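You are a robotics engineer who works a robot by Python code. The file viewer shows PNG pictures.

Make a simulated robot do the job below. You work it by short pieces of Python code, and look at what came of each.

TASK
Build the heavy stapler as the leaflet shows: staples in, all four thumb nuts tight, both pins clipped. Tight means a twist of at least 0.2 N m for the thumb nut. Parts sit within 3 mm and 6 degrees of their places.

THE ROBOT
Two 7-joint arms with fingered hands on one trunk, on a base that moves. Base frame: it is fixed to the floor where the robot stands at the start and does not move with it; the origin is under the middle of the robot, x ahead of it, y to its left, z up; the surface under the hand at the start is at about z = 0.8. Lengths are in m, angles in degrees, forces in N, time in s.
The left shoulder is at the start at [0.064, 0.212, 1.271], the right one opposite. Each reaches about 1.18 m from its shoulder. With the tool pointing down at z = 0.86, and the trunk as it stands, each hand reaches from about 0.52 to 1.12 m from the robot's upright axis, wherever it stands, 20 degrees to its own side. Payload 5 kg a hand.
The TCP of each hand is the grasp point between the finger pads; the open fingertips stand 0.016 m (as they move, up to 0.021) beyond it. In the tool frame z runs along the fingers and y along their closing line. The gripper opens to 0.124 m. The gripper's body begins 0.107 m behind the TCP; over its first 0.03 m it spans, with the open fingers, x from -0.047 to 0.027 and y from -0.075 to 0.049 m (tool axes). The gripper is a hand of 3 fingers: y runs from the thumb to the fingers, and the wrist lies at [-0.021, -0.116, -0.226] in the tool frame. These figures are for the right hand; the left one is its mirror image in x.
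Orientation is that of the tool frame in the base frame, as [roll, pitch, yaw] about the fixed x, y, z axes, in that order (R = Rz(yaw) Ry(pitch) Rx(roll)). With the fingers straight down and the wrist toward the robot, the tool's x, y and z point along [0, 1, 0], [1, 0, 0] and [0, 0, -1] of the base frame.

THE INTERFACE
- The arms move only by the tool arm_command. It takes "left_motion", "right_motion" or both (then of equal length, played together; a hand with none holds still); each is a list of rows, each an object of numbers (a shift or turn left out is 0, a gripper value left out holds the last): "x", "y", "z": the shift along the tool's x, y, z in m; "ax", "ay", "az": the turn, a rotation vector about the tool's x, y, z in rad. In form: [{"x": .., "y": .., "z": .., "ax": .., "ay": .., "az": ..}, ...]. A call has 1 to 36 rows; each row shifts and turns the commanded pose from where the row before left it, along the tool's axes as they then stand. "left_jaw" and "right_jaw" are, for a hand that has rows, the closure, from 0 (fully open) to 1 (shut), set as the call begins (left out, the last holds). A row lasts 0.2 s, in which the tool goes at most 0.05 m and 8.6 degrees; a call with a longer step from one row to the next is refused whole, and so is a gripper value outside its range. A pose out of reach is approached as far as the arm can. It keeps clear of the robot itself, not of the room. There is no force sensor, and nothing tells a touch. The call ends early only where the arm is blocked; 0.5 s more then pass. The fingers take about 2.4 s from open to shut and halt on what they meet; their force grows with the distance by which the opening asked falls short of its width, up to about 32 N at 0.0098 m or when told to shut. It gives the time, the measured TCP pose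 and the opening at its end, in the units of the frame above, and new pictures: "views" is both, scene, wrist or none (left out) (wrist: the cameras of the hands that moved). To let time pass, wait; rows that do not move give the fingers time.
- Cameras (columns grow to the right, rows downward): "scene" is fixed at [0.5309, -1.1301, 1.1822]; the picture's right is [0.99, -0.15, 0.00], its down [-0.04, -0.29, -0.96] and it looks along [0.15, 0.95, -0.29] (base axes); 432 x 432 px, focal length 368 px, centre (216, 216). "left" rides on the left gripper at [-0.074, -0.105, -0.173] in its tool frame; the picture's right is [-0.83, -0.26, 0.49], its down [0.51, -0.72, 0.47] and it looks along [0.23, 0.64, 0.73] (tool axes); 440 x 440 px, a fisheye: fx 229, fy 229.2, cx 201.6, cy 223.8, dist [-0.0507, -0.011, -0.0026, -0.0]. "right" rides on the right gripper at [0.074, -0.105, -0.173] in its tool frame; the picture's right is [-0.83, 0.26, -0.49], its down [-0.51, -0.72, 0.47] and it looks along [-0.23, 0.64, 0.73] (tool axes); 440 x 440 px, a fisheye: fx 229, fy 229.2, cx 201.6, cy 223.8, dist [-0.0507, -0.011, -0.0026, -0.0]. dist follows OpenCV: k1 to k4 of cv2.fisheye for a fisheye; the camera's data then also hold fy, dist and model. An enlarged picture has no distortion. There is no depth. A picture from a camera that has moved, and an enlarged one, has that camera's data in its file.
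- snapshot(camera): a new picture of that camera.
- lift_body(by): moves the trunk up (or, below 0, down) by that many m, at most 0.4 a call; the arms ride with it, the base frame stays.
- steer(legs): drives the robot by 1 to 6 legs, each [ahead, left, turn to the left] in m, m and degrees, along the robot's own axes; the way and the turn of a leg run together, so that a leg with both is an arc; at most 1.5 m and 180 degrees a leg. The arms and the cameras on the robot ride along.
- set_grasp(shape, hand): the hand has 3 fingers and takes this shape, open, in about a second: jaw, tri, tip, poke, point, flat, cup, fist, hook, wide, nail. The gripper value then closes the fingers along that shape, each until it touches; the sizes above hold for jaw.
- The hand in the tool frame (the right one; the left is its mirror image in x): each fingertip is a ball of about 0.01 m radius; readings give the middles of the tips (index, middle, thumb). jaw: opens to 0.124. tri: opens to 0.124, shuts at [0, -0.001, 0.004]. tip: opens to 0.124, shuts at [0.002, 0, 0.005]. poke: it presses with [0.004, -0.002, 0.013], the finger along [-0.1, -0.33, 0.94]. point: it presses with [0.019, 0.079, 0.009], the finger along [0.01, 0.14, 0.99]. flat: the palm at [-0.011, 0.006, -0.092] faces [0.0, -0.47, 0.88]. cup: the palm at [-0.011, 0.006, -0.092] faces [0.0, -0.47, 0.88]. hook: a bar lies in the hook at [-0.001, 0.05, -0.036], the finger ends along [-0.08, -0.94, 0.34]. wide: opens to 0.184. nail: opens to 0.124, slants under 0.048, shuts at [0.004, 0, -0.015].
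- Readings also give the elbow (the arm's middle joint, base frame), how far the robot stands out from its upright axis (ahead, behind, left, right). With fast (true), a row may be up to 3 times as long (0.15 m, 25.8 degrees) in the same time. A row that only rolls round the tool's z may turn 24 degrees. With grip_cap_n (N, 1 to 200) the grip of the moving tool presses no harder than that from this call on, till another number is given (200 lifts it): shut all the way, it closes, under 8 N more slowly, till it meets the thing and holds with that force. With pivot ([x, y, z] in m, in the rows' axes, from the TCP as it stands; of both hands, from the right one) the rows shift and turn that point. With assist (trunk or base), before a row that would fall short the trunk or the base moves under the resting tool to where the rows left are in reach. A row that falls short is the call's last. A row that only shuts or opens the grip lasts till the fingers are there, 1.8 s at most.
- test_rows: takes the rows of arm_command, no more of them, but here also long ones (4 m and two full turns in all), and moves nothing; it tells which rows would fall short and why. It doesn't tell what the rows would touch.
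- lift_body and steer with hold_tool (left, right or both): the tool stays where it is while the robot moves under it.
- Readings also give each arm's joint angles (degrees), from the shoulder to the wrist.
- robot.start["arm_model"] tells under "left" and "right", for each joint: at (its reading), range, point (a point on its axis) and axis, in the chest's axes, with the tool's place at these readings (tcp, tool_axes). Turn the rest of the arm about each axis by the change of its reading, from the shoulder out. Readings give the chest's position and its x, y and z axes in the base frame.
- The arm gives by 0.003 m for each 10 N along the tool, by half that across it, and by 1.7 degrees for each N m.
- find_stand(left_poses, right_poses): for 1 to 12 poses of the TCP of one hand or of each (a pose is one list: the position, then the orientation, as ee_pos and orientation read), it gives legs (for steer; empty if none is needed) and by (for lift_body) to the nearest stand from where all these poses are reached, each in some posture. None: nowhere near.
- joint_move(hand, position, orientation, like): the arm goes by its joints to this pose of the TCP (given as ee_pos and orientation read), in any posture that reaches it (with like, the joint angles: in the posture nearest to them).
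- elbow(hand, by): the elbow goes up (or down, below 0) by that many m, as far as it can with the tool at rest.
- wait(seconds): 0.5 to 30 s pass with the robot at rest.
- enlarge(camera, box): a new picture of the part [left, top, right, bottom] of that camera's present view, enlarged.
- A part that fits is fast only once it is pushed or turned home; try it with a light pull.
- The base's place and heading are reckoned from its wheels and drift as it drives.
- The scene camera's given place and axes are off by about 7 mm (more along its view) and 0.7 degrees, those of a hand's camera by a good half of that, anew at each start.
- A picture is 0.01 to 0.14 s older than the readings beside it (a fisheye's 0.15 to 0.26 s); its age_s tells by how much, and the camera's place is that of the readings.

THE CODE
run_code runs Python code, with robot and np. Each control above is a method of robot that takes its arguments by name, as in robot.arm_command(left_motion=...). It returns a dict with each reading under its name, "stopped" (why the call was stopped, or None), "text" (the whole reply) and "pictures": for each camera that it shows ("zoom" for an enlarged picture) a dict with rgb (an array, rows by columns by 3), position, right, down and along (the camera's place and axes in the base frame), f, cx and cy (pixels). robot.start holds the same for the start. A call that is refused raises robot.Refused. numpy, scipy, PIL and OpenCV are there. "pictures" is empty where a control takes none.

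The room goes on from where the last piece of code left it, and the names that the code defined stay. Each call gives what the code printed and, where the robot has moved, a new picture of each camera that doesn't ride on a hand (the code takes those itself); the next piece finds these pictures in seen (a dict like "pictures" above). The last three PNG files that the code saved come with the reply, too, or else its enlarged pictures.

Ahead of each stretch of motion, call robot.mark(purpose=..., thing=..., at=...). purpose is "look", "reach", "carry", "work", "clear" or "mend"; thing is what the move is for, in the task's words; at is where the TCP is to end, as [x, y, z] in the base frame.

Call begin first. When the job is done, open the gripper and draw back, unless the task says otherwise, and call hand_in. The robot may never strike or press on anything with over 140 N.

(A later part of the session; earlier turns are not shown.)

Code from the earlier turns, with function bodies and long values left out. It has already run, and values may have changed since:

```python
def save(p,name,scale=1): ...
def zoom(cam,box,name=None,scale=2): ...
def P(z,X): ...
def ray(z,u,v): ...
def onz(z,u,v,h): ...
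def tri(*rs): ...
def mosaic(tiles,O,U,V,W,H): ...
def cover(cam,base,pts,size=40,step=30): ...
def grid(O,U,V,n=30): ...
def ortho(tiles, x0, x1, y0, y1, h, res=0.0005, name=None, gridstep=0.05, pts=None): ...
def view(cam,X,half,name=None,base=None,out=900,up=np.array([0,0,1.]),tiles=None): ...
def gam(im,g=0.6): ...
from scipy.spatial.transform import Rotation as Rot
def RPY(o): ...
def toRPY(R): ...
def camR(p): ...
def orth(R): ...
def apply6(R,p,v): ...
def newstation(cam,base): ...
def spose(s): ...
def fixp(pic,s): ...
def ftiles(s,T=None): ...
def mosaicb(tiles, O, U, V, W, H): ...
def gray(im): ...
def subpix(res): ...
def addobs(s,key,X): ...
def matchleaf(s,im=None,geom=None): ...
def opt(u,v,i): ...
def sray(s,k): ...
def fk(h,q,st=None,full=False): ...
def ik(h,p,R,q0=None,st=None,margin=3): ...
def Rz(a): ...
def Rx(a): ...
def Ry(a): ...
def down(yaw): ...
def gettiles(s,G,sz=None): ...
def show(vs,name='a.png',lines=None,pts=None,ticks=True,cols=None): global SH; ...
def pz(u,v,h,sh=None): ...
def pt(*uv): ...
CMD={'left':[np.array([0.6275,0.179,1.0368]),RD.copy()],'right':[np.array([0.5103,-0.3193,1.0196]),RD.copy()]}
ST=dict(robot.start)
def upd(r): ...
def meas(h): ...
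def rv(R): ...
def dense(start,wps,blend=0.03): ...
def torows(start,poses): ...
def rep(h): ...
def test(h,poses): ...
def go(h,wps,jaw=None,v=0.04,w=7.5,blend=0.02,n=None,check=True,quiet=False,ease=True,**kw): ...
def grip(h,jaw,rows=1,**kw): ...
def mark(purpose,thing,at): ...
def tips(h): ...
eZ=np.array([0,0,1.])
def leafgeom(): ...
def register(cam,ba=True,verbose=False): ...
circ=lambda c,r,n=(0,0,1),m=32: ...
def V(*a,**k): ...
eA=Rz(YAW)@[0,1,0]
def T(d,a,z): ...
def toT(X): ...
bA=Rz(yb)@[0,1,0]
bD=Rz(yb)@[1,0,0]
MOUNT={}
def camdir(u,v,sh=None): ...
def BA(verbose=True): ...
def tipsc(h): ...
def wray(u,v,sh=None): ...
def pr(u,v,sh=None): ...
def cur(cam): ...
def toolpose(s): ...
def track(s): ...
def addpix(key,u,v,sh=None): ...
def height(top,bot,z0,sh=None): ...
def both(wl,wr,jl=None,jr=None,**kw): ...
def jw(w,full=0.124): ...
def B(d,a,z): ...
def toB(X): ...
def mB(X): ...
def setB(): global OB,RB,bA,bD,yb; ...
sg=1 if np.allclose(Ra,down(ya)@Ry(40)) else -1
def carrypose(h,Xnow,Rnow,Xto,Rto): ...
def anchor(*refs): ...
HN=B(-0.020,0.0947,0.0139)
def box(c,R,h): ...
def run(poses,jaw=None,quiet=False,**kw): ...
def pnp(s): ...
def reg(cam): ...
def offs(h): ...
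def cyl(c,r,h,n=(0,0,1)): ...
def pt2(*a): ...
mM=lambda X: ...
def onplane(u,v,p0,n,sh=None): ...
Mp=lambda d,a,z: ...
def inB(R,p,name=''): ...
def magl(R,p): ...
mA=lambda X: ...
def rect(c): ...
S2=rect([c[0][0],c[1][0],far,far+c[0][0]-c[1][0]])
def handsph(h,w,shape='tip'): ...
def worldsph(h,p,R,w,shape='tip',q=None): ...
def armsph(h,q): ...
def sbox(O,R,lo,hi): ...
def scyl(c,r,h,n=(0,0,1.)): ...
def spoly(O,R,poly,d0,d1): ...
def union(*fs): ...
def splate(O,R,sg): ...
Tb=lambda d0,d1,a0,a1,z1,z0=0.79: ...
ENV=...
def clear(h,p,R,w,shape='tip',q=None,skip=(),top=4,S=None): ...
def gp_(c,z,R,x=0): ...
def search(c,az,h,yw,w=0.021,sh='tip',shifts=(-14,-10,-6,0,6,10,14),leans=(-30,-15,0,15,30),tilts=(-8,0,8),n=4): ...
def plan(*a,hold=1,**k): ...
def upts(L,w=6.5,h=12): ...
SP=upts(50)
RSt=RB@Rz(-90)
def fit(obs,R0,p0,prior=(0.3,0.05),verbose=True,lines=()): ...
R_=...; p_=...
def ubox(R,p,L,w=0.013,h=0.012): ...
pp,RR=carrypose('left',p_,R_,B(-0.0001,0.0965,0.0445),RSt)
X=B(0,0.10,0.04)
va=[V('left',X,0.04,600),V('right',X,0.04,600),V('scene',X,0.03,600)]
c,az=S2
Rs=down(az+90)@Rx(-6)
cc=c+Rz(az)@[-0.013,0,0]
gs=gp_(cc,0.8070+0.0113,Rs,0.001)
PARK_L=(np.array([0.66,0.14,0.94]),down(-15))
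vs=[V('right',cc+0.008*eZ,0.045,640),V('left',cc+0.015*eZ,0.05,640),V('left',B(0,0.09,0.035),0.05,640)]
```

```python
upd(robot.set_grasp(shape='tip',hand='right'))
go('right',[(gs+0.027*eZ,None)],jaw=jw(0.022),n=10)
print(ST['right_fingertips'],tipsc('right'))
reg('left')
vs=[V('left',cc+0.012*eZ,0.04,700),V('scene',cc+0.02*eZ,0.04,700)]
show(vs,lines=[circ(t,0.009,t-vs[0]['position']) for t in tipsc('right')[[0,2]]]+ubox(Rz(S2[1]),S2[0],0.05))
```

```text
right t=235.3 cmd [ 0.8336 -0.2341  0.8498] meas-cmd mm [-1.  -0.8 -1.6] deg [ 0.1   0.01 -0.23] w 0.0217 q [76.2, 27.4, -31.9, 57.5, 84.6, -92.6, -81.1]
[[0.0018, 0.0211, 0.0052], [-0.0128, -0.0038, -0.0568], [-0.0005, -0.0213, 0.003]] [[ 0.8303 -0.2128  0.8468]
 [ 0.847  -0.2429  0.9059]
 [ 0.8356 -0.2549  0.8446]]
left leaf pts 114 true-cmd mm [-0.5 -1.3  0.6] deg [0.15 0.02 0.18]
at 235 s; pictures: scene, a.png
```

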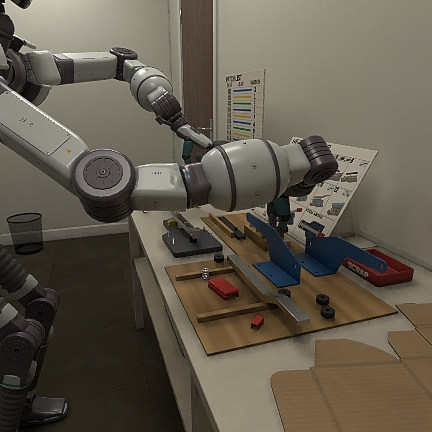

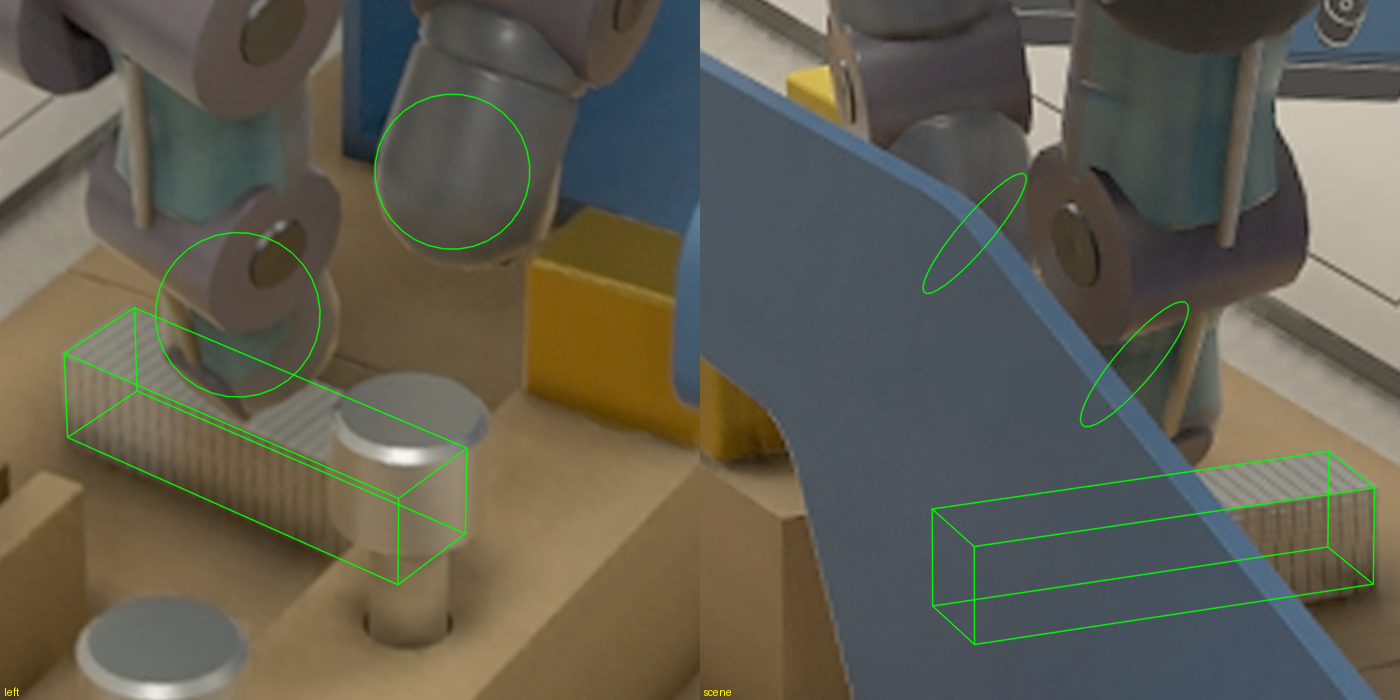

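```python
of=np.array([-0.0012,-0.0008,-0.0013]);Rs=down(S2[1]+90)@Rx(-4);gs=np.r_[gp_(cc,0.81,Rs,0.001)[:2],0.8226];print(clear('right',gs,Rs,0.021))
gs=gs-of-0.0005*eA
go('right',[(gs+0.015*eZ,Rs),(gs,None,0.005)],v=0.008,blend=0.002)
grip('right',1,grip_cap_n=8.2);print(ST['right_fingertips'])
mark('carry','staples',B(0,0.06,0.045))
go('right',[(gs+0.02*eZ,None,0.008),(gs+0.06*eZ,None,0.02)])
X=S2[0]+0.06*eZ;vs=[V('left',X,0.04,640),V('scene',X,0.04,640)];show(vs)
```

```text
[(1.0, 'boardL'), (2.5, 'clipholder'), (5.2, 'table'), (7.8, 'clip2')]
right t=236.8 cmd [ 0.8349 -0.2337  0.8239] meas-cmd mm [-1.3 -1.1  0.4] deg [ 0.21 -0.09 -0.03] w 0.022 q [75.7, 26.7, -33.0, 56.1, 82.6, -91.2, -82.4]
right t=238.0 cmd [ 0.8349 -0.2337  0.8239] meas-cmd mm [-1.3 -1.4  0. ] deg [ 0.11 -0.09 -0.13] w 0.0105 q [75.7, 26.7, -33.0, 56.1, 82.6, -91.2, -82.4]
[[0.0021, 0.0106, 0.0051], [-0.013, -0.0043, -0.0605], [0.0006, -0.0182, 0.0028]]
right t=239.8 cmd [ 0.8349 -0.2337  0.8839] meas-cmd mm [-1.  -0.9 -1.2] deg [ 0.3   0.02 -0.23] w 0.0098 q [77.9, 28.2, -32.9, 60.1, 84.2, -94.0, -77.8]
at 240 s; pictures: scene, a.png
```

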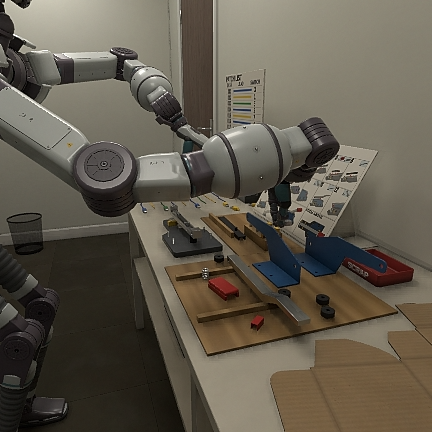

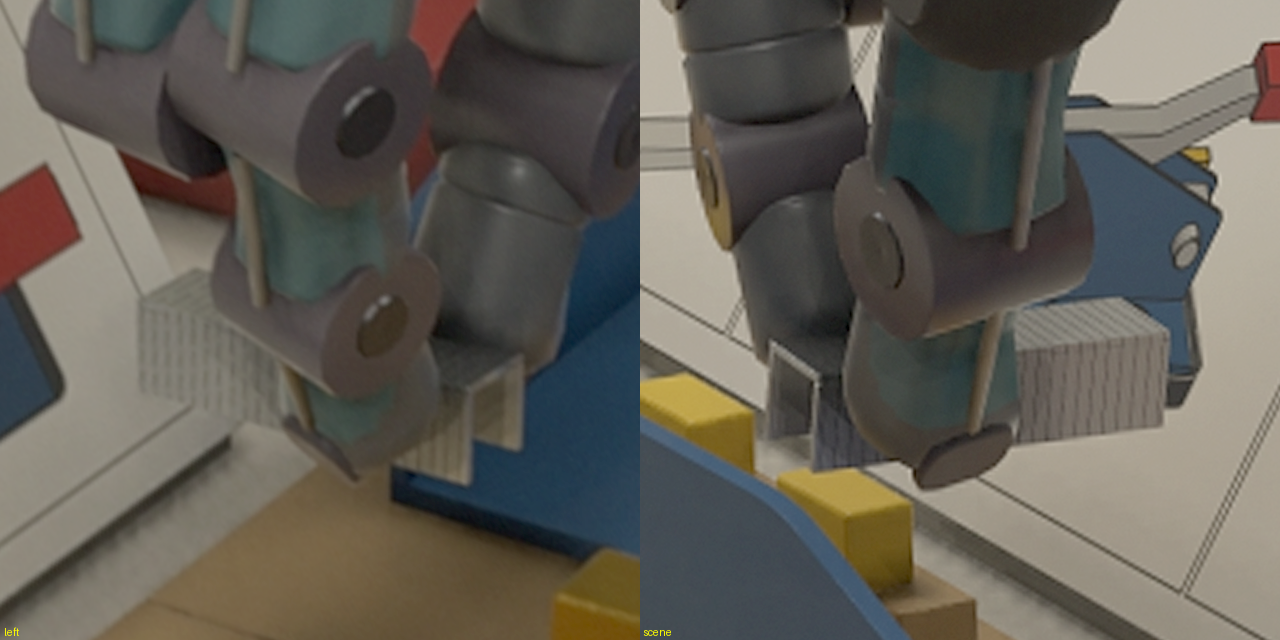

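```python
R_,p_=fit([(SP[k],uv) for k,uv in (('fl',(139,300)),('fr',(196,268)),('nl',(469,391)),('nr',(522,354)),('nl0',(471,486)),('nr0',(522,449)),('fl0',(140,392)),('nl',(771,339)),('nr',(818,375)),('nr0',(814,471)),('fr',(1168,334)),('fl',(1120,297)),('fr0',(1164,425)))],Rz(4),X)
print(p_,np.degrees(rv(Rz(4).T@R_)),(p_-CMD['right'][0])@CMD['right'][1])
pp,RR=carrypose('right',p_,R_,B(-0.0003,0.0455,0.053),RSt)
go('right',[(CMD['right'][0]+[-0.005,0,0.06],None),(np.r_[pp[:2]+[0.08,-0.04],0.945],down(40)),(pp+0.02*eZ,RR),(pp,None,0.008)],blend=0.015,v=0.045)
reg('left')
X=B(0,0.05,0.043);vs=[V('left',X,0.045,640),V('right',X,0.045,640),V('scene',X,0.03,640)];show(vs)
```

```text
res mm [0.4 0.1 0.  0.3 0.8 0.8 0.8 0.8 0.5 0.4 0.2 0.6 0.1] []
[ 0.8462 -0.2348  0.8773] [3.2315 2.3219 5.1735] [-0.0112 -0.0024  0.0064]
right t=243.7 cmd [ 0.582  -0.0835  0.8772] meas-cmd mm [-0.3  0.2 -1.5] deg [ 0.18 -0.1  -0.28] w 0.0004 q [46.8, 30.9, -38.9, 131.2, 14.5, -96.8, 41.7]
left leaf pts 115 true-cmd mm [-0.5 -1.1  0.6] deg [0.14 0.02 0.18]
at 244 s; pictures: scene, a.png
```

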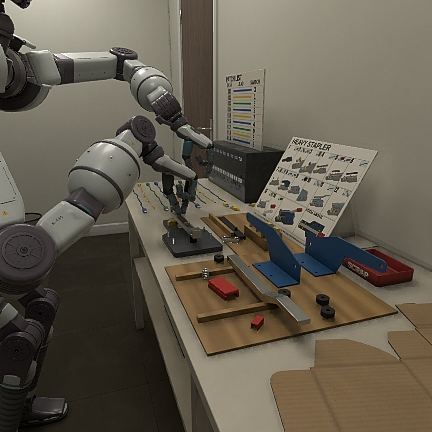

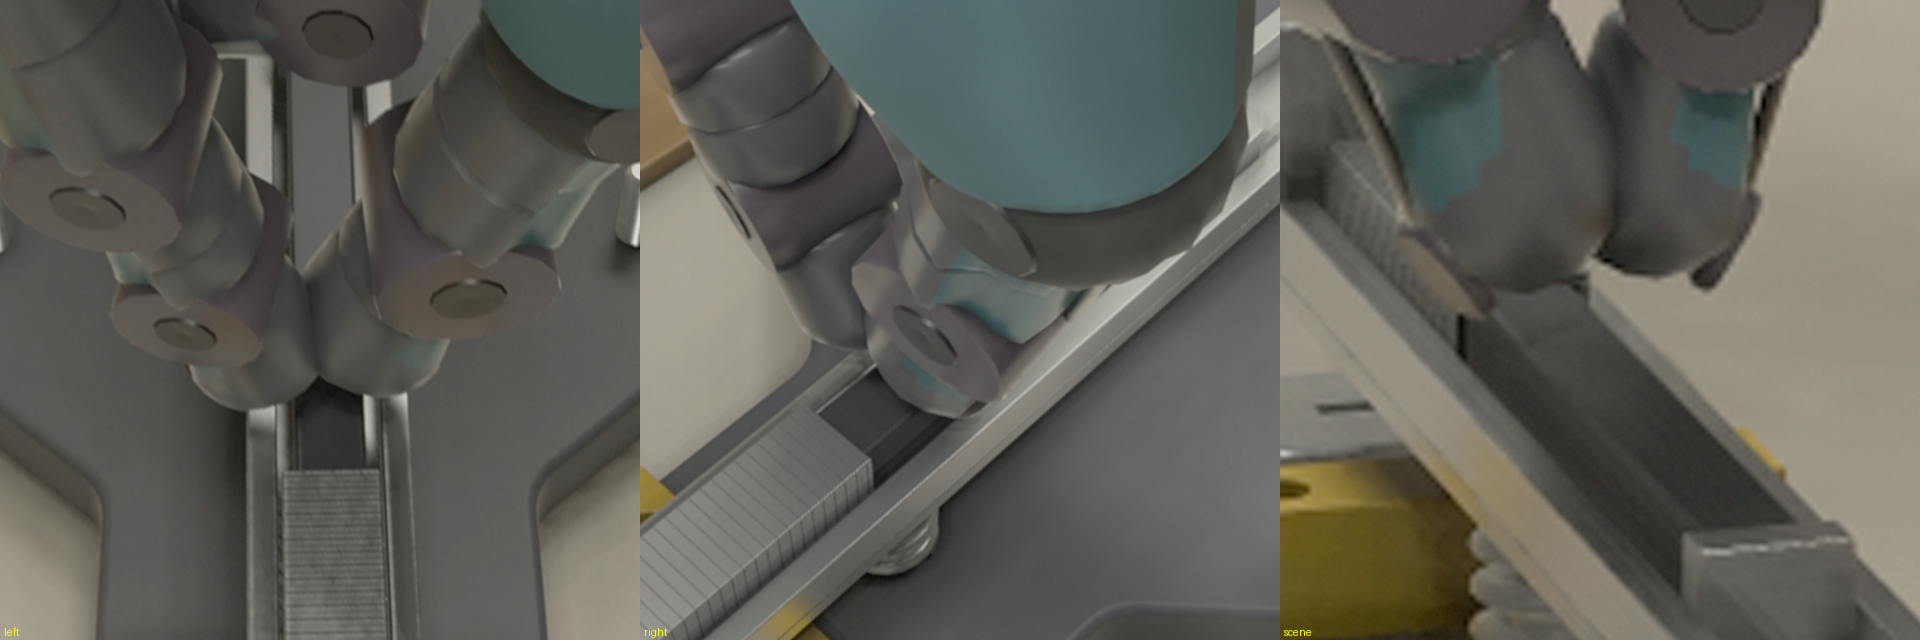

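```python
X=T(0.69,-0.30,0.812)
vs=[V('left',X,0.07,640),V('scene',X,0.06,640),V('right',X,0.07,640)];show(vs)
```

```text
at 244 s; pictures: a.png
```

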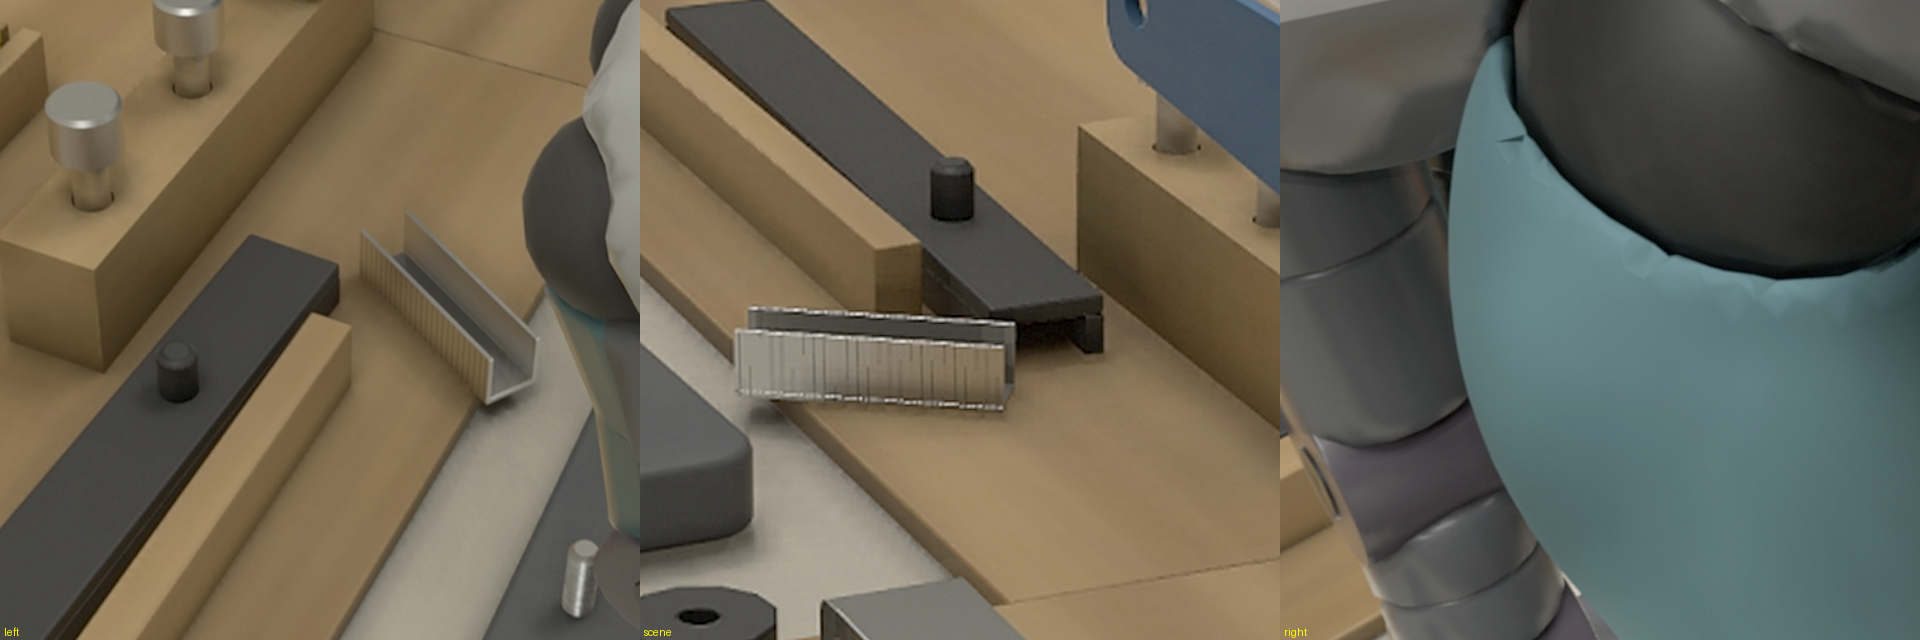

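```python
c=[pt((361,231),(1014,324)),pt((406,211),(1004,346)),pt((538,339),(736,331)),pt((491,361),(750,308))];print([(toT(x[0]),x[1]) for x in c]);S3=rect([x[0] for x in c])
print('fence end',toT(pt((314,313),(921,243))[0]),toT(pt((351,326),(875,249))[0]),'cover end',toT(pt((252,235),(1102,296))[0]),toT(pt((339,266),(990,311))[0]))
ENV['fence']=Tb(0.665,0.675,-0.288,-0.085,0.8265)
def camclear(h,q):
    p,R=fk(h,q);c=p+R@MOUNT[h][1];A=armsph(h,q)[2:];t=p
    return round(1000*min((np.linalg.norm(A[:,:3]-(c+(t-c)*f),axis=1)-A[:,3]).min() for f in(0,.15,.3)))
c,az=S3
for ln in(40,50,60):
  for s_ in(-18,-12,-6,0):
    R=down(az+90)@Ry(sg*ln);p=np.r_[(c+Rz(az)@[s_/1000,0,0])[:2],0.8065+0.0095]-R@[0,0,0.0045];q,e,a=ik('right',p,R)
    print(ln,s_,R[:,2].round(2),round(e),camclear('right',q),clear('right',p,R,0.021,q=q))
Xs=T(0.49,-0.60,0.8072)
for yw in(10,40,70,100):
    for ln,z in((-35,0.04),(50,0.03)):
        R=down(yw)@Ry(sg*ln);p=Xs+z*eZ;q,e,a=ik('right',p,R);print(yw,ln,round(e),q.round(),camclear('right',q),clear('right',p,R,0.021,q=q,top=2))
```

```text
[(array([ 0.6911, -0.3235,  0.8192]), [0.0, 0.0]), (array([ 0.6848, -0.334 ,  0.8195]), [0.0, 0.0]), (array([ 0.6426, -0.3077,  0.8192]), [0.0, 0.0]), (array([ 0.6491, -0.2972,  0.8191]), [0.0001, 0.0001])]
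centre [ 0.7136 -0.1875  0.8193] len 0.0497 az -21.4 wid 0.0123 az 69.0
fence end [ 0.6863 -0.2894  0.8243] [ 0.6774 -0.289   0.8243] cover end [ 0.7133 -0.313   0.8179] [ 0.6911 -0.312   0.8178]
40 -18 [ 0.6  -0.23 -0.77] 0 77 [(-5.8, 'fence'), (-3.1, 'base'), (-0.2, 'boardL'), (4.0, 'mag')]
40 -12 [ 0.6  -0.23 -0.77] 0 77 [(-10.9, 'fence'), (-0.4, 'base'), (-0.2, 'boardL'), (4.0, 'table')]
40 -6 [ 0.6  -0.23 -0.77] 0 77 [(-13.0, 'fence'), (-0.2, 'boardL'), (2.5, 'base'), (4.0, 'table')]
40 0 [ 0.6  -0.23 -0.77] 0 76 [(-10.5, 'fence'), (-0.2, 'boardL'), (2.1, 'cover'), (4.0, 'table')]
50 -18 [ 0.71 -0.28 -0.64] 0 83 [(-5.4, 'fence'), (-4.8, 'base'), (-2.1, 'mag'), (-0.3, 'boardL')]
50 -12 [ 0.71 -0.28 -0.64] 0 83 [(-10.1, 'fence'), (-2.9, 'base'), (-0.8, 'mag'), (-0.3, 'boardL')]
50 -6 [ 0.71 -0.28 -0.64] 0 83 [(-14.5, 'fence'), (-0.7, 'base'), (-0.3, 'boardL'), (0.4, 'mag')]
50 0 [ 0.71 -0.28 -0.64] 0 83 [(-12.5, 'fence'), (-0.3, 'boardL'), (1.6, 'base'), (2.0, 'cover')]
60 -18 [ 0.81 -0.32 -0.5 ] 0 87 [(-14.7, 'mag'), (-7.0, 'base'), (-5.6, 'fence'), (-0.3, 'boardL')]
60 -12 [ 0.81 -0.32 -0.5 ] 0 87 [(-13.0, 'mag'), (-9.6, 'fence'), (-5.3, 'base'), (-0.3, 'boardL')]
60 -6 [ 0.81 -0.32 -0.5 ] 0 87 [(-14.0, 'fence'), (-11.2, 'mag'), (-4.0, 'base'), (-0.3, 'boardL')]
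60 0 [ 0.81 -0.32 -0.5 ] 0 87 [(-14.0, 'fence'), (-9.1, 'mag'), (-2.4, 'base'), (-0.3, 'boardL')]
10 -35 0 [ 23.  42.  22.  94.  83. -80.  -9.] 60 [(26.6, 'boardR'), (31.8, 'table')]
10 50 0 [ 23.  60. -21. 124.  -5. -77.  19.] 86 [(17.0, 'boardR'), (22.2, 'table')]
40 -35 0 [ 38.  53.  -1.  79. 101. -90. -34.] 24 [(26.6, 'boardR'), (31.8, 'table')]
40 50 0 [  9.  83. -19. 124.  -7. -41.  28.] 99 [(17.0, 'boardR'), (22.2, 'table')]
70 -35 0 [  63.   59.  -39.   66.  113. -101.  -58.] -19 [(26.6, 'boardR'), (31.8, 'table')]
70 50 0 [-41.  84.  30. 115.  10.  -2.  -2.] 96 [(17.0, 'boardR'), (22.2, 'table')]
100 -35 0 [  92.   56.  -85.   61.  121. -106.  -84.] -29 [(26.6, 'boardR'), (31.8, 'table')]
100 50 0 [-14.  93.   1. 101.  -7.  34.   5.] 96 [(17.0, 'boardR'), (22.2, 'table')]
at 244 s; pictures: none, as the robot has not moved
```

```python
ENV['fence']=Tb(0.677,0.6866,-0.289,-0.085,0.8245);ENV['cover']=Tb(0.691,0.719,-0.313,-0.113,0.818)
for ln in(30,40,45):
  for s_ in(-15,-12,-9,-6):
    for tl in (0,-3):
      R=down(az+90)@Ry(sg*ln)@Rx(tl);p=np.r_[(c+Rz(az)@[s_/1000,0,0])[:2],0.8065+0.0097]-R@[0,0,0.0045]
      if tl==0: print(ln,s_,tl,clear('right',p,R,0.019,top=3),clear('right',p,R,0.009,top=2))
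```

```text
30 -15 0 [(0.1, 'boardL'), (0.8, 'base'), (2.9, 'fence')] [(0.1, 'boardL'), (2.4, 'base')]
30 -12 0 [(0.1, 'boardL'), (0.4, 'fence'), (2.3, 'base')] [(0.1, 'boardL'), (2.8, 'fence')]
30 -9 0 [(-2.2, 'fence'), (0.1, 'boardL'), (4.1, 'base')] [(0.1, 'boardL'), (0.3, 'fence')]
30 -6 0 [(-4.7, 'fence'), (0.1, 'boardL'), (4.3, 'table')] [(-2.2, 'fence'), (0.1, 'boardL')]
40 -15 0 [(-1.4, 'base'), (-0.0, 'boardL'), (4.2, 'fence')] [(-0.0, 'boardL'), (0.1, 'base')]
40 -12 0 [(0.0, 'base'), (-0.0, 'boardL'), (1.6, 'fence')] [(-0.0, 'boardL'), (1.7, 'base')]
40 -9 0 [(-0.9, 'fence'), (-0.0, 'boardL'), (1.7, 'base')] [(-0.0, 'boardL'), (1.5, 'fence')]
40 -6 0 [(-3.5, 'fence'), (-0.0, 'boardL'), (2.9, 'base')] [(-1.0, 'fence'), (-0.0, 'boardL')]
45 -15 0 [(-2.5, 'base'), (-0.1, 'boardL'), (1.7, 'mag')] [(-1.1, 'base'), (-0.1, 'boardL')]
45 -12 0 [(-1.2, 'base'), (-0.1, 'boardL'), (1.9, 'fence')] [(-0.1, 'boardL'), (0.2, 'base')]
45 -9 0 [(-0.5, 'fence'), (-0.1, 'boardL'), (0.2, 'base')] [(-0.1, 'boardL'), (1.3, 'base')]
45 -6 0 [(-3.0, 'fence'), (-0.1, 'boardL'), (1.3, 'base')] [(-0.4, 'fence'), (-0.1, 'boardL')]
at 244 s; pictures: none, as the robot has not moved
```

```python
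best=[]
for ln in(15,22,30):
  for s_ in(-18,-16,-14,-12):
    for dy in(0,6,12):
      R=down(az+90+dy)@Ry(sg*ln);p=np.r_[(c+Rz(az)@[s_/1000,0,0])[:2],0.8065+0.0097]-R@[0,0,0.0045]
      cl=clear('right',p,R,0.020,skip=('boardL','table'),top=2);best.append((cl[0][0],ln,s_,dy,cl))
for b in sorted(best,reverse=True)[:14]: print(b[1:])
for yw in(-20,0,20):
    for ln,z in((-65,0.04),(50,0.035)):
        R=down(yw)@Ry(sg*ln);p=Xs+z*eZ;q,e,a=ik('right',p,R);print(yw,ln,round(e),q.round(),camclear('right',q),clear('right',p,R,0.021,q=q,top=2),(armsph('right',q)[:,2]-armsph('right',q)[:,3]).min().round(3))
```

```text
(15, -16, 12, [(6.2, 'base'), (7.1, 'fence')])
(22, -14, 12, [(6.0, 'base'), (6.6, 'fence')])
(15, -14, 12, [(5.5, 'fence'), (7.6, 'base')])
(30, -12, 12, [(5.4, 'base'), (5.5, 'fence')])
(22, -12, 12, [(4.9, 'fence'), (7.3, 'base')])
(22, -16, 12, [(4.8, 'base'), (8.3, 'fence')])
(15, -18, 12, [(4.7, 'base'), (8.8, 'fence')])
(15, -16, 6, [(4.2, 'base'), (4.2, 'fence')])
(30, -14, 12, [(4.1, 'base'), (7.1, 'fence')])
(15, -12, 12, [(3.8, 'fence'), (9.0, 'base')])
(22, -14, 6, [(3.6, 'fence'), (4.3, 'base')])
(22, -18, 12, [(3.5, 'base'), (10.0, 'fence')])
(30, -12, 6, [(3.1, 'fence'), (3.6, 'base')])
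(22, -16, 6, [(3.0, 'base'), (5.3, 'fence')])
-20 -65 0 [  8.  37.  26.  97. 100. -53.   9.] 83 [(28.0, 'boardR'), (33.2, 'table')] 0.839
-20 50 0 [  31.   35.  -13.  115.  -23. -101.   10.] 73 [(22.0, 'boardR'), (27.2, 'table')] 0.817
0 -65 0 [ 18.  45.  18.  83. 112. -70.  -6.] 66 [(28.0, 'boardR'), (33.2, 'table')] 0.851
0 50 0 [ 28.  56. -23. 122.  -7. -88.  20.] 84 [(22.0, 'boardR'), (27.2, 'table')] 0.922
20 -65 0 [ 34.  47.   7.  68. 115. -90. -17.] 46 [(28.0, 'boardR'), (33.2, 'table')] 0.859
20 50 0 [ 16.  65. -17. 125.  -2. -66.  17.] 89 [(22.0, 'boardR'), (27.2, 'table')] 0.947
at 244 s; pictures: none, as the robot has not moved
```

```python
c,az=S3;Rs=down(az+90+4)@Ry(sg*5)@Rx(-4);cc=c+Rz(az)@[-0.016,0,0];gs=np.r_[gp_(cc,0.81,Rs,0.001)[:2],0.8211];q=ik('right',gs,Rs)[0]
print(clear('right',gs,Rs,0.020,q=q,top=5),camclear('right',q))
mark('mend','staples',gs)
go('right',[(CMD['right'][0]+[0.02,-0.015,0.02],None),(gs+0.05*eZ,Rs),(gs+0.022*eZ,None,0.015)],jaw=jw(0.021),grip_cap_n=12)
reg('right');print(ST['right_fingertips'],offs('right'))
vs=[V('right',cc+0.008*eZ,0.04,640),V('left',cc+0.008*eZ,0.04,640),V('scene',cc+0.008*eZ,0.04,640)];show(vs,lines=ubox(Rz(az),c,0.05),pts=tipsc('right')[[0,2]]+offs('right'))
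```

```text
[(0.0, 'boardL'), (2.2, 'fence'), (3.7, 'table'), (5.0, 'base'), (17.7, 'cover')] 39
right t=246.7 cmd [ 0.6991 -0.1822  0.8431] meas-cmd mm [-1.2  1.1 -0.7] deg [ 0.   -0.   -0.01] w 0.0194 q [57.3, 43.7, -35.5, 101.0, 76.6, -68.0, -42.6]
right leaf pts 37 true-cmd mm [-0.  -0.5  2.9] deg [ 0.09 -0.04  0.05]
[[0.0017, 0.0198, 0.0062], [-0.0132, -0.0052, -0.0551], [-0.0015, -0.0206, 0.0031]] [-0.0004  0.      0.0017]
at 247 s; pictures: scene, a.png
```

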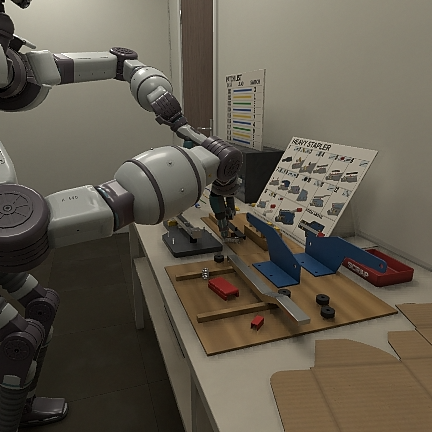

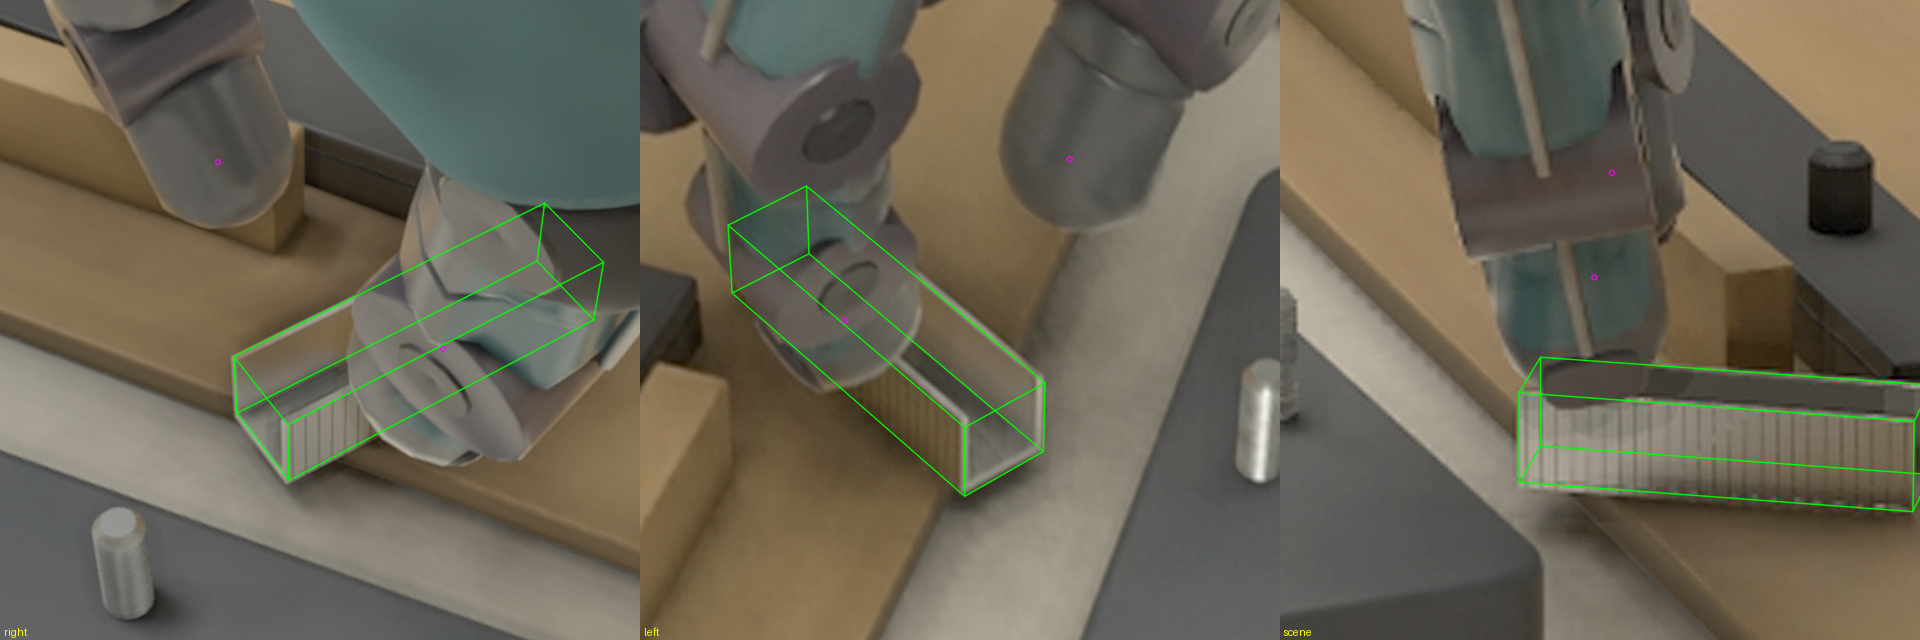

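```python
g_=gs-np.array([-0.0006,0.0003,0.001])
go('right',[(g_,None)],v=0.006)
r=grip('right',1,grip_cap_n=3);print(ST['right_fingertips'])
if ST['right_gripper_width']>0.0135: grip('right',1);print(ST['right_fingertips'])
go('right',[(g_+0.015*eZ,None)],v=0.008);print(ST['right_fingertips'])
X=cc+0.012*eZ;vs=[V('right',X,0.035,640),V('left',X,0.035,640),V('scene',X,0.035,640)];show(vs)
```

```text
right t=248.1 cmd [ 0.6997 -0.1825  0.8201] meas-cmd mm [ 0.2 -0.2  1.4] deg [ 0.16 -0.16 -0.1 ] w 0.0197 q [56.1, 43.2, -35.8, 99.7, 76.1, -66.4, -44.2]
right t=248.9 cmd [ 0.6997 -0.1825  0.8201] meas-cmd mm [-0.   1.5  2.8] deg [ 0.32 -0.31 -0.08] w 0.0038 q [56.0, 43.1, -35.7, 99.8, 76.2, -66.4, -44.1]
[[0.0026, 0.0151, 0.0073], [-0.0132, -0.0052, -0.0551], [-0.0001, -0.0158, 0.0031]]
right t=250.1 cmd [ 0.6997 -0.1825  0.8351] meas-cmd mm [-0.7  0.6 -0.9] deg [ 0.   -0.    0.09] w 0.003 q [56.9, 43.4, -35.6, 100.4, 76.4, -67.6, -43.2]
[[0.003, 0.0124, 0.0058], [-0.013, -0.0031, -0.0641], [-0.0001, -0.0158, 0.0031]]
at 250 s; pictures: scene, a.png
```

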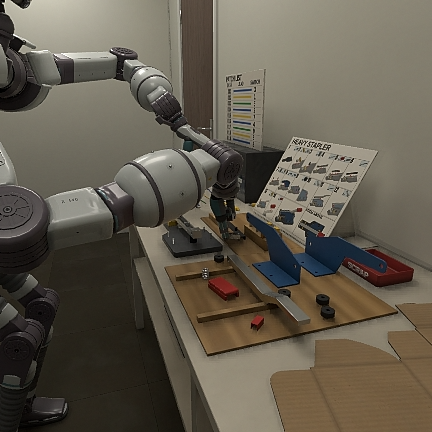

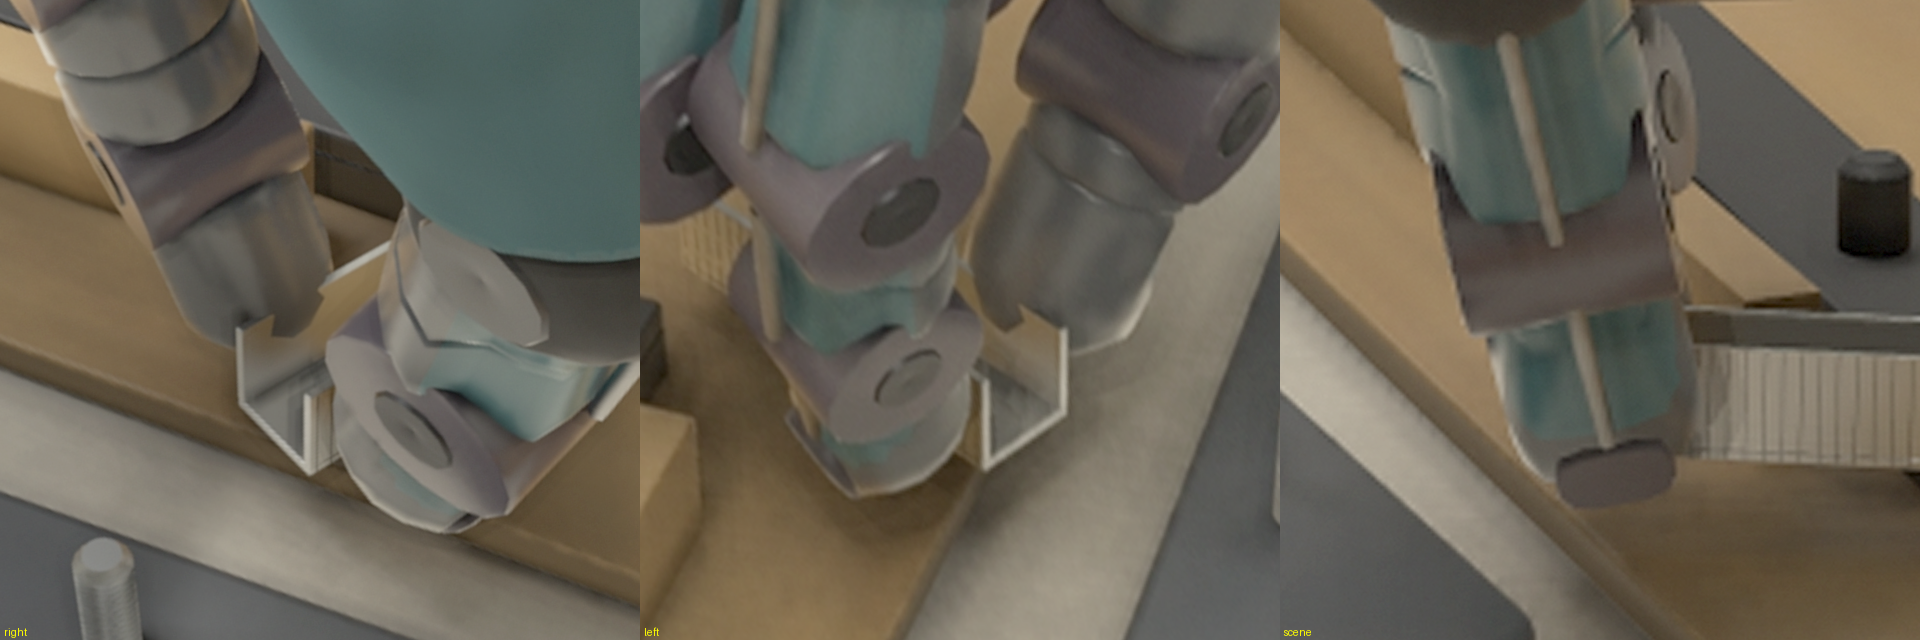

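```python
R_,p_=fit([(SP[k],uv) for k,uv in (('nl',(238,328)),('nl0',(240,403)),('nr',(306,398)),('nr0',(310,473)),('nl',(984,379)),('nl0',(987,470)),('nr',(1064,329)),('nr0',(1066,413)))],Rz(az),c+0.012*eZ,
 lines=[(SP['nr'],SP['fr'],(1900,351)),(SP['nr0'],SP['fr0'],(1900,469)),(SP['nl'],SP['fl'],(1900,314)),(SP['nl'],SP['fl'],(388,242)),(SP['nl'],SP['fl'],(722,203))])
print(p_,np.degrees(rv(Rz(az).T@R_)),(p_-CMD['right'][0])@CMD['right'][1])
# hand-over frame: near end (-x) up, closed side (-z) facing +a ; optional tilt past vertical
def hoframe(t):
    x=-eZ;z=-bA;R=np.c_[x,np.cross(z,x),z];return Rot.from_rotvec(bD*np.radians(t)).as_matrix()@R
for t in(0,10,20):
  for Xh in([0.62,-0.03,0.95],[0.66,-0.03,0.96]):
    Rh=hoframe(t);pr_,Rr_=carrypose('right',p_,R_,np.array(Xh),Rh)
    # left: tool z into the closed side, leaning 15 deg from its normal
    zl=Rh[:,2];yl=bD;Rl2=np.c_[np.cross(yl,zl),yl,zl];Rl2=Rot.from_rotvec(bD*np.radians(15)).as_matrix()@Rl2
    pl_=np.array(Xh)+Rh@[0.013,0,-0.012+0.0035]-Rl2@[-0.001,0,0.0045]
    qr,er,_=ik('right',pr_,Rr_);ql,el,_=ik('left',pl_,Rl2)
    A=worldsph('right',pr_,Rr_,0.009,q=qr);Bq=worldsph('left',pl_,Rl2,0.022,q=ql)
    dd=(np.linalg.norm(A[:,None,:3]-Bq[None,:,:3],axis=2)-A[:,None,3]-Bq[None,:,3]).min()
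    print(t,Xh,'closed side',toB(OB-Rh[:,2]).round(2),'R z',toB(OB+Rr_[:,2]).round(2),'L z',toB(OB+Rl2[:,2]).round(2),round(er),round(el),qr.round(),ql.round(),'gap',round(dd*1000,1),camclear('right',qr),camclear('left',ql),clear('right',pr_,Rr_,.009,q=qr,top=1),clear('left',pl_,Rl2,.02,q=ql,top=1))
```

```text
res mm [0.8 0.3 0.6 0.2 0.5 1.1 0.4 0.9] [-0.6  0.9 -0.3  0.   0. ]
[ 0.7144 -0.1877  0.8309] [-0.3711 -0.7729  5.7531] [-0.0151 -0.001   0.0055]
0 [0.62, -0.03, 0.95] closed side [0. 1. 0.] R z [ 0.07  0.99 -0.08] L z [-0.   -0.97 -0.26] 0 0 [ 31.  31. -16. 113.  94. -41.  32.] [ 44.  46. -50. 125.  -1. -27. 128.] gap 10.8 96 107 [(68.2, 'mag')] [(58.5, 'mag')]
0 [0.66, -0.03, 0.96] closed side [0. 1. 0.] R z [ 0.07  0.99 -0.08] L z [-0.   -0.97 -0.26] 0 0 [ 37.  30. -18. 108.  95. -41.  32.] [ 52.  47. -55. 121.  -0. -26. 131.] gap 10.8 96 106 [(67.1, 'mag')] [(80.7, 'mag')]
10 [0.62, -0.03, 0.95] closed side [-0.    0.98  0.17] R z [0.07 0.99 0.1 ] L z [ 0.   -0.91 -0.42] 0 0 [ 29.  27. -15. 109. 106. -41.  24.] [ 58.  51. -62. 128.   3. -37. 128.] gap 10.8 93 111 [(38.0, 'mag')] [(61.3, 'mag')]
10 [0.66, -0.03, 0.96] closed side [-0.    0.98  0.17] R z [0.07 0.99 0.1 ] L z [ 0.   -0.91 -0.42] 0 0 [ 34.  26. -15. 105. 105. -42.  25.] [ 63.  50. -64. 124.   7. -36. 127.] gap 10.8 93 110 [(31.4, 'mag')] [(85.7, 'mag')]
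20 [0.62, -0.03, 0.95] closed side [0.   0.94 0.34] R z [0.07 0.96 0.27] L z [-0.   -0.82 -0.57] 0 0 [ 26.  19. -10. 106. 112. -45.  20.] [ 73.  52. -75. 130.   9. -47. 127.] gap 10.8 91 113 [(11.5, 'mag')] [(63.2, 'mag')]
20 [0.66, -0.03, 0.96] closed side [0.   0.94 0.34] R z [0.07 0.96 0.27] L z [-0.   -0.82 -0.57] 0 0 [ 31.  19. -10. 102. 111. -46.  21.] [ 77.  51. -76. 126.  13. -45. 125.] gap 10.8 91 113 [(-3.2, 'mag')] [(90.1, 'mag')]
at 250 s; pictures: none, as the robot has not moved
```

```python
def pathclear(h,ps,w,shape='tip',skip=(),step=2,held=None):
    q=ST[h+'_joint angles'];worst={};out=[];emax=0
    for i,(p,R) in enumerate(ps):
        if i%step and i!=len(ps)-1: out.append(out[-1]);continue
        q,e,a=ik(h,p,R,q);emax=max(emax,e);S=worldsph(h,p,R,w,shape,q)
        if held is not None: S=np.r_[S,np.c_[p+held[:,:3]@R.T,held[:,3]]]
        out.append(S)
        for d,k in clear(h,p,R,w,S=S,skip=skip,top=3):
            if d<worst.get(k,(1e9,))[0]: worst[k]=(d,i)
    print(h,len(ps),'rows; ik err %.1f'%emax,'end q',np.round(q),'cam',camclear(h,q),sorted(worst.items(),key=lambda x:x[1])[:4]);return out
def gap(A,Bq): return (np.linalg.norm(A[:,None,:3]-Bq[None,:,:3],axis=2)-A[:,None,3]-Bq[None,:,3]).min()
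Xh=np.array([0.64,-0.03,0.95]);Rh=hoframe(0);pr_,Rr_=carrypose('right',p_,R_,Xh,Rh)
def leftgrasp(Xh,Rh):
    zl=Rh[:,2];yl=Rh[:,1]*np.sign(Rh[:,1]@bD);Rl2=np.c_[np.cross(yl,zl),yl,zl];Rl2=Rot.from_rotvec(yl*np.radians(15)).as_matrix()@Rl2
    return Xh+Rh@[0.0125,0,-0.012+0.0035]-Rl2@[-0.001,0,0.0043],Rl2
pl_,Rl2=leftgrasp(Xh,Rh)
a=plan('right',[(CMD['right'][0]+[-0.01,0.02,0.06],None),(pr_,Rr_)],v=0.04,w=8);b=plan('left',[(pl_-Rl2[:,2]*0.10,Rl2),(pl_-Rl2[:,2]*0.028,None,0.02)],w=8,n=len(a)-1)
A=pathclear('right',a,0.009);Bq=pathclear('left',b,0.025);print([round(gap(x,y)*1000) for x,y in zip(A,Bq)])
assert min(gap(x,y) for x,y in zip(A,Bq))>0.015 and test('right',a) and test('left',b)
mark('mend','staples',pr_)
run({'left':b,'right':a},{'left':jw(0.024)})
print(ST['right_fingertips'])
vs=[V('right',Xh,0.04,700),V('left',Xh,0.04,700)];show(vs,lines=ubox(Rh,Xh,0.05))
```

```text
right 18 rows; ik err 0.0 end q [ 33.  30. -17. 110.  95. -42.  31.] cam 96 [('fence', (16.5, 0)), ('base', (21.3, 0)), ('boardL', (25.3, 0)), ('mag', (61.7, 16))]
left 18 rows; ik err 0.0 end q [ 34.  40. -34. 124.  23. -27.  98.] cam 108 [('mag', (71.1, 16)), ('table', (75.1, 17)), ('base', (106.9, 16)), ('fence', (116.9, 14))]
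[242, 242, 222, 222, 206, 206, 188, 188, 166, 166, 140, 140, 99, 99, 48, 48, 22, 22]
left t=253.8 cmd [0.6312 0.009  0.9449] meas-cmd mm [-0.3 -1.8  0.4] deg [ 0.11 -0.05 -0.18] w 0.0243 q [57.3, 54.2, -64.1, 124.2, -14.1, -25.5, 149.6]
right t=253.8 cmd [ 0.642  -0.0341  0.9654] meas-cmd mm [ 0.8 -0.5  0.4] deg [ 0.26 -0.26 -0.04] w 0.003 q [34.1, 32.1, -19.1, 110.0, 97.1, -39.1, 30.0]
[[0.003, 0.0124, 0.0058], [-0.013, -0.0031, -0.0641], [-0.0001, -0.0158, 0.0031]]
at 254 s; pictures: scene, a.png
```

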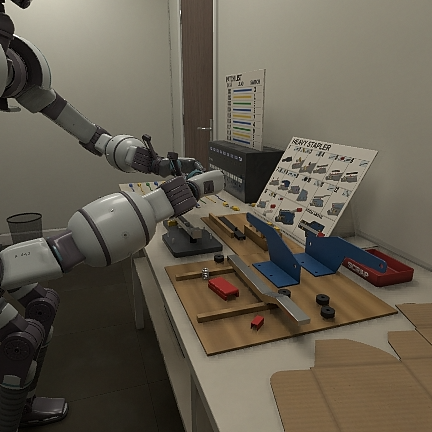

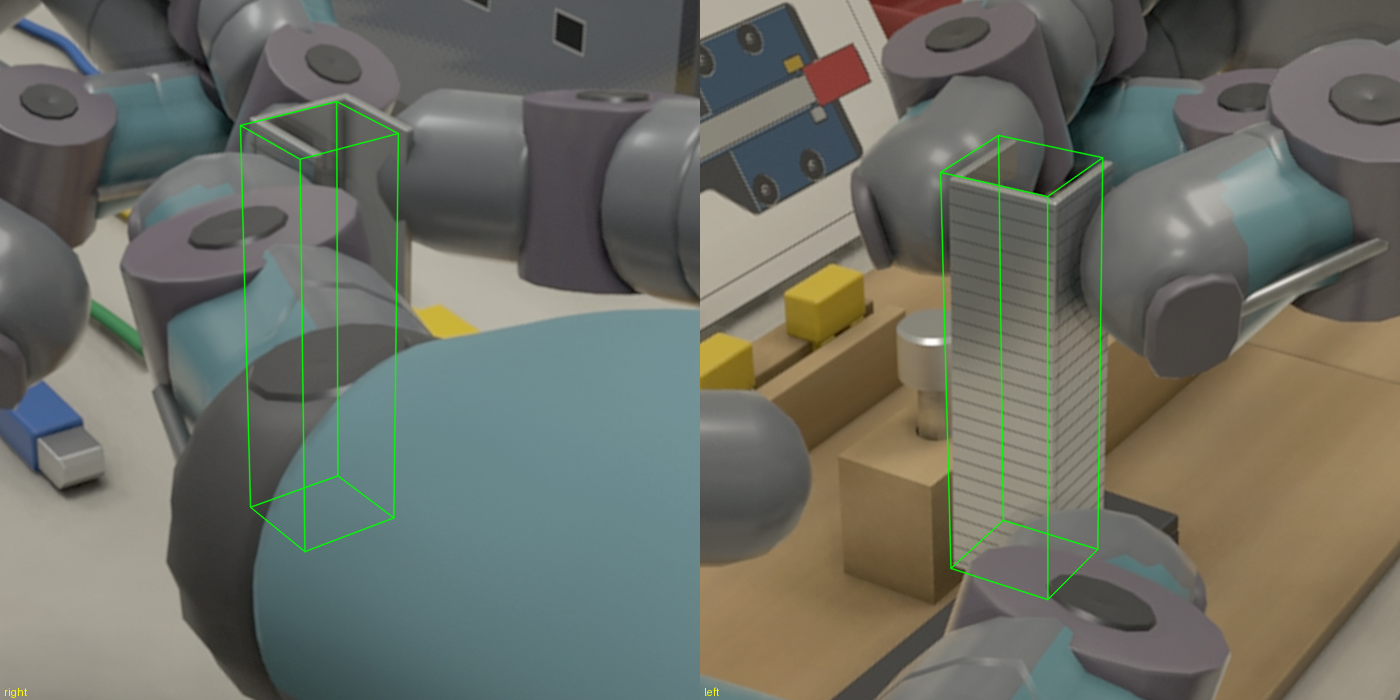

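```python
R_,p_=fit([(SP[k],uv) for k,uv in (('nr0',(251,119)),('nl0',(347,95)),('nl',(413,128)),('nr',(318,155)),('nl0',(948,177)),('nr0',(1056,203)),('nr',(1112,163)),('nl',(1015,141)))],Rh,Xh,
 lines=[(SP['nl0'],SP['fl0'],(952,560)),(SP['nr0'],SP['fr0'],(1054,510)),(SP['nr'],SP['fr'],(1105,490)),(SP['nl'],SP['fl'],(411,290))])
print((p_-Xh)*1000,np.degrees(rv(Rh.T@R_)))
of=toolpose(cur('left'))[0]-CMD['left'][0];print(of)
pl_,Rl2=leftgrasp(p_,R_);pl_=pl_-of
go('left',[(pl_-Rl2[:,2]*0.014,Rl2),(pl_,None)],v=0.008,blend=0.002)
vs=[V('right',Xh,0.04,700),V('left',Xh,0.04,700)];show(vs,pts=tipsc('left')[[0,2]]+of)
```

```text
res mm [1.4 1.3 1.1 1.3 0.9 1.  1.2 1.8] [ 0.5 -0.2 -0.4 -0.2]
[ 1.0029 -1.8097 -0.0102] [-0.1667 -1.2012  0.727 ]
[-0.0011 -0.0002 -0.0001]
left t=255.5 cmd [ 0.6395 -0.0193  0.9375] meas-cmd mm [-2.3  0.7  1.5] deg [ 0.01  0.38 -0.08] w 0.0243 q [56.2, 49.7, -63.4, 121.9, -15.5, -26.2, 148.7]
at 256 s; pictures: scene, a.png
```

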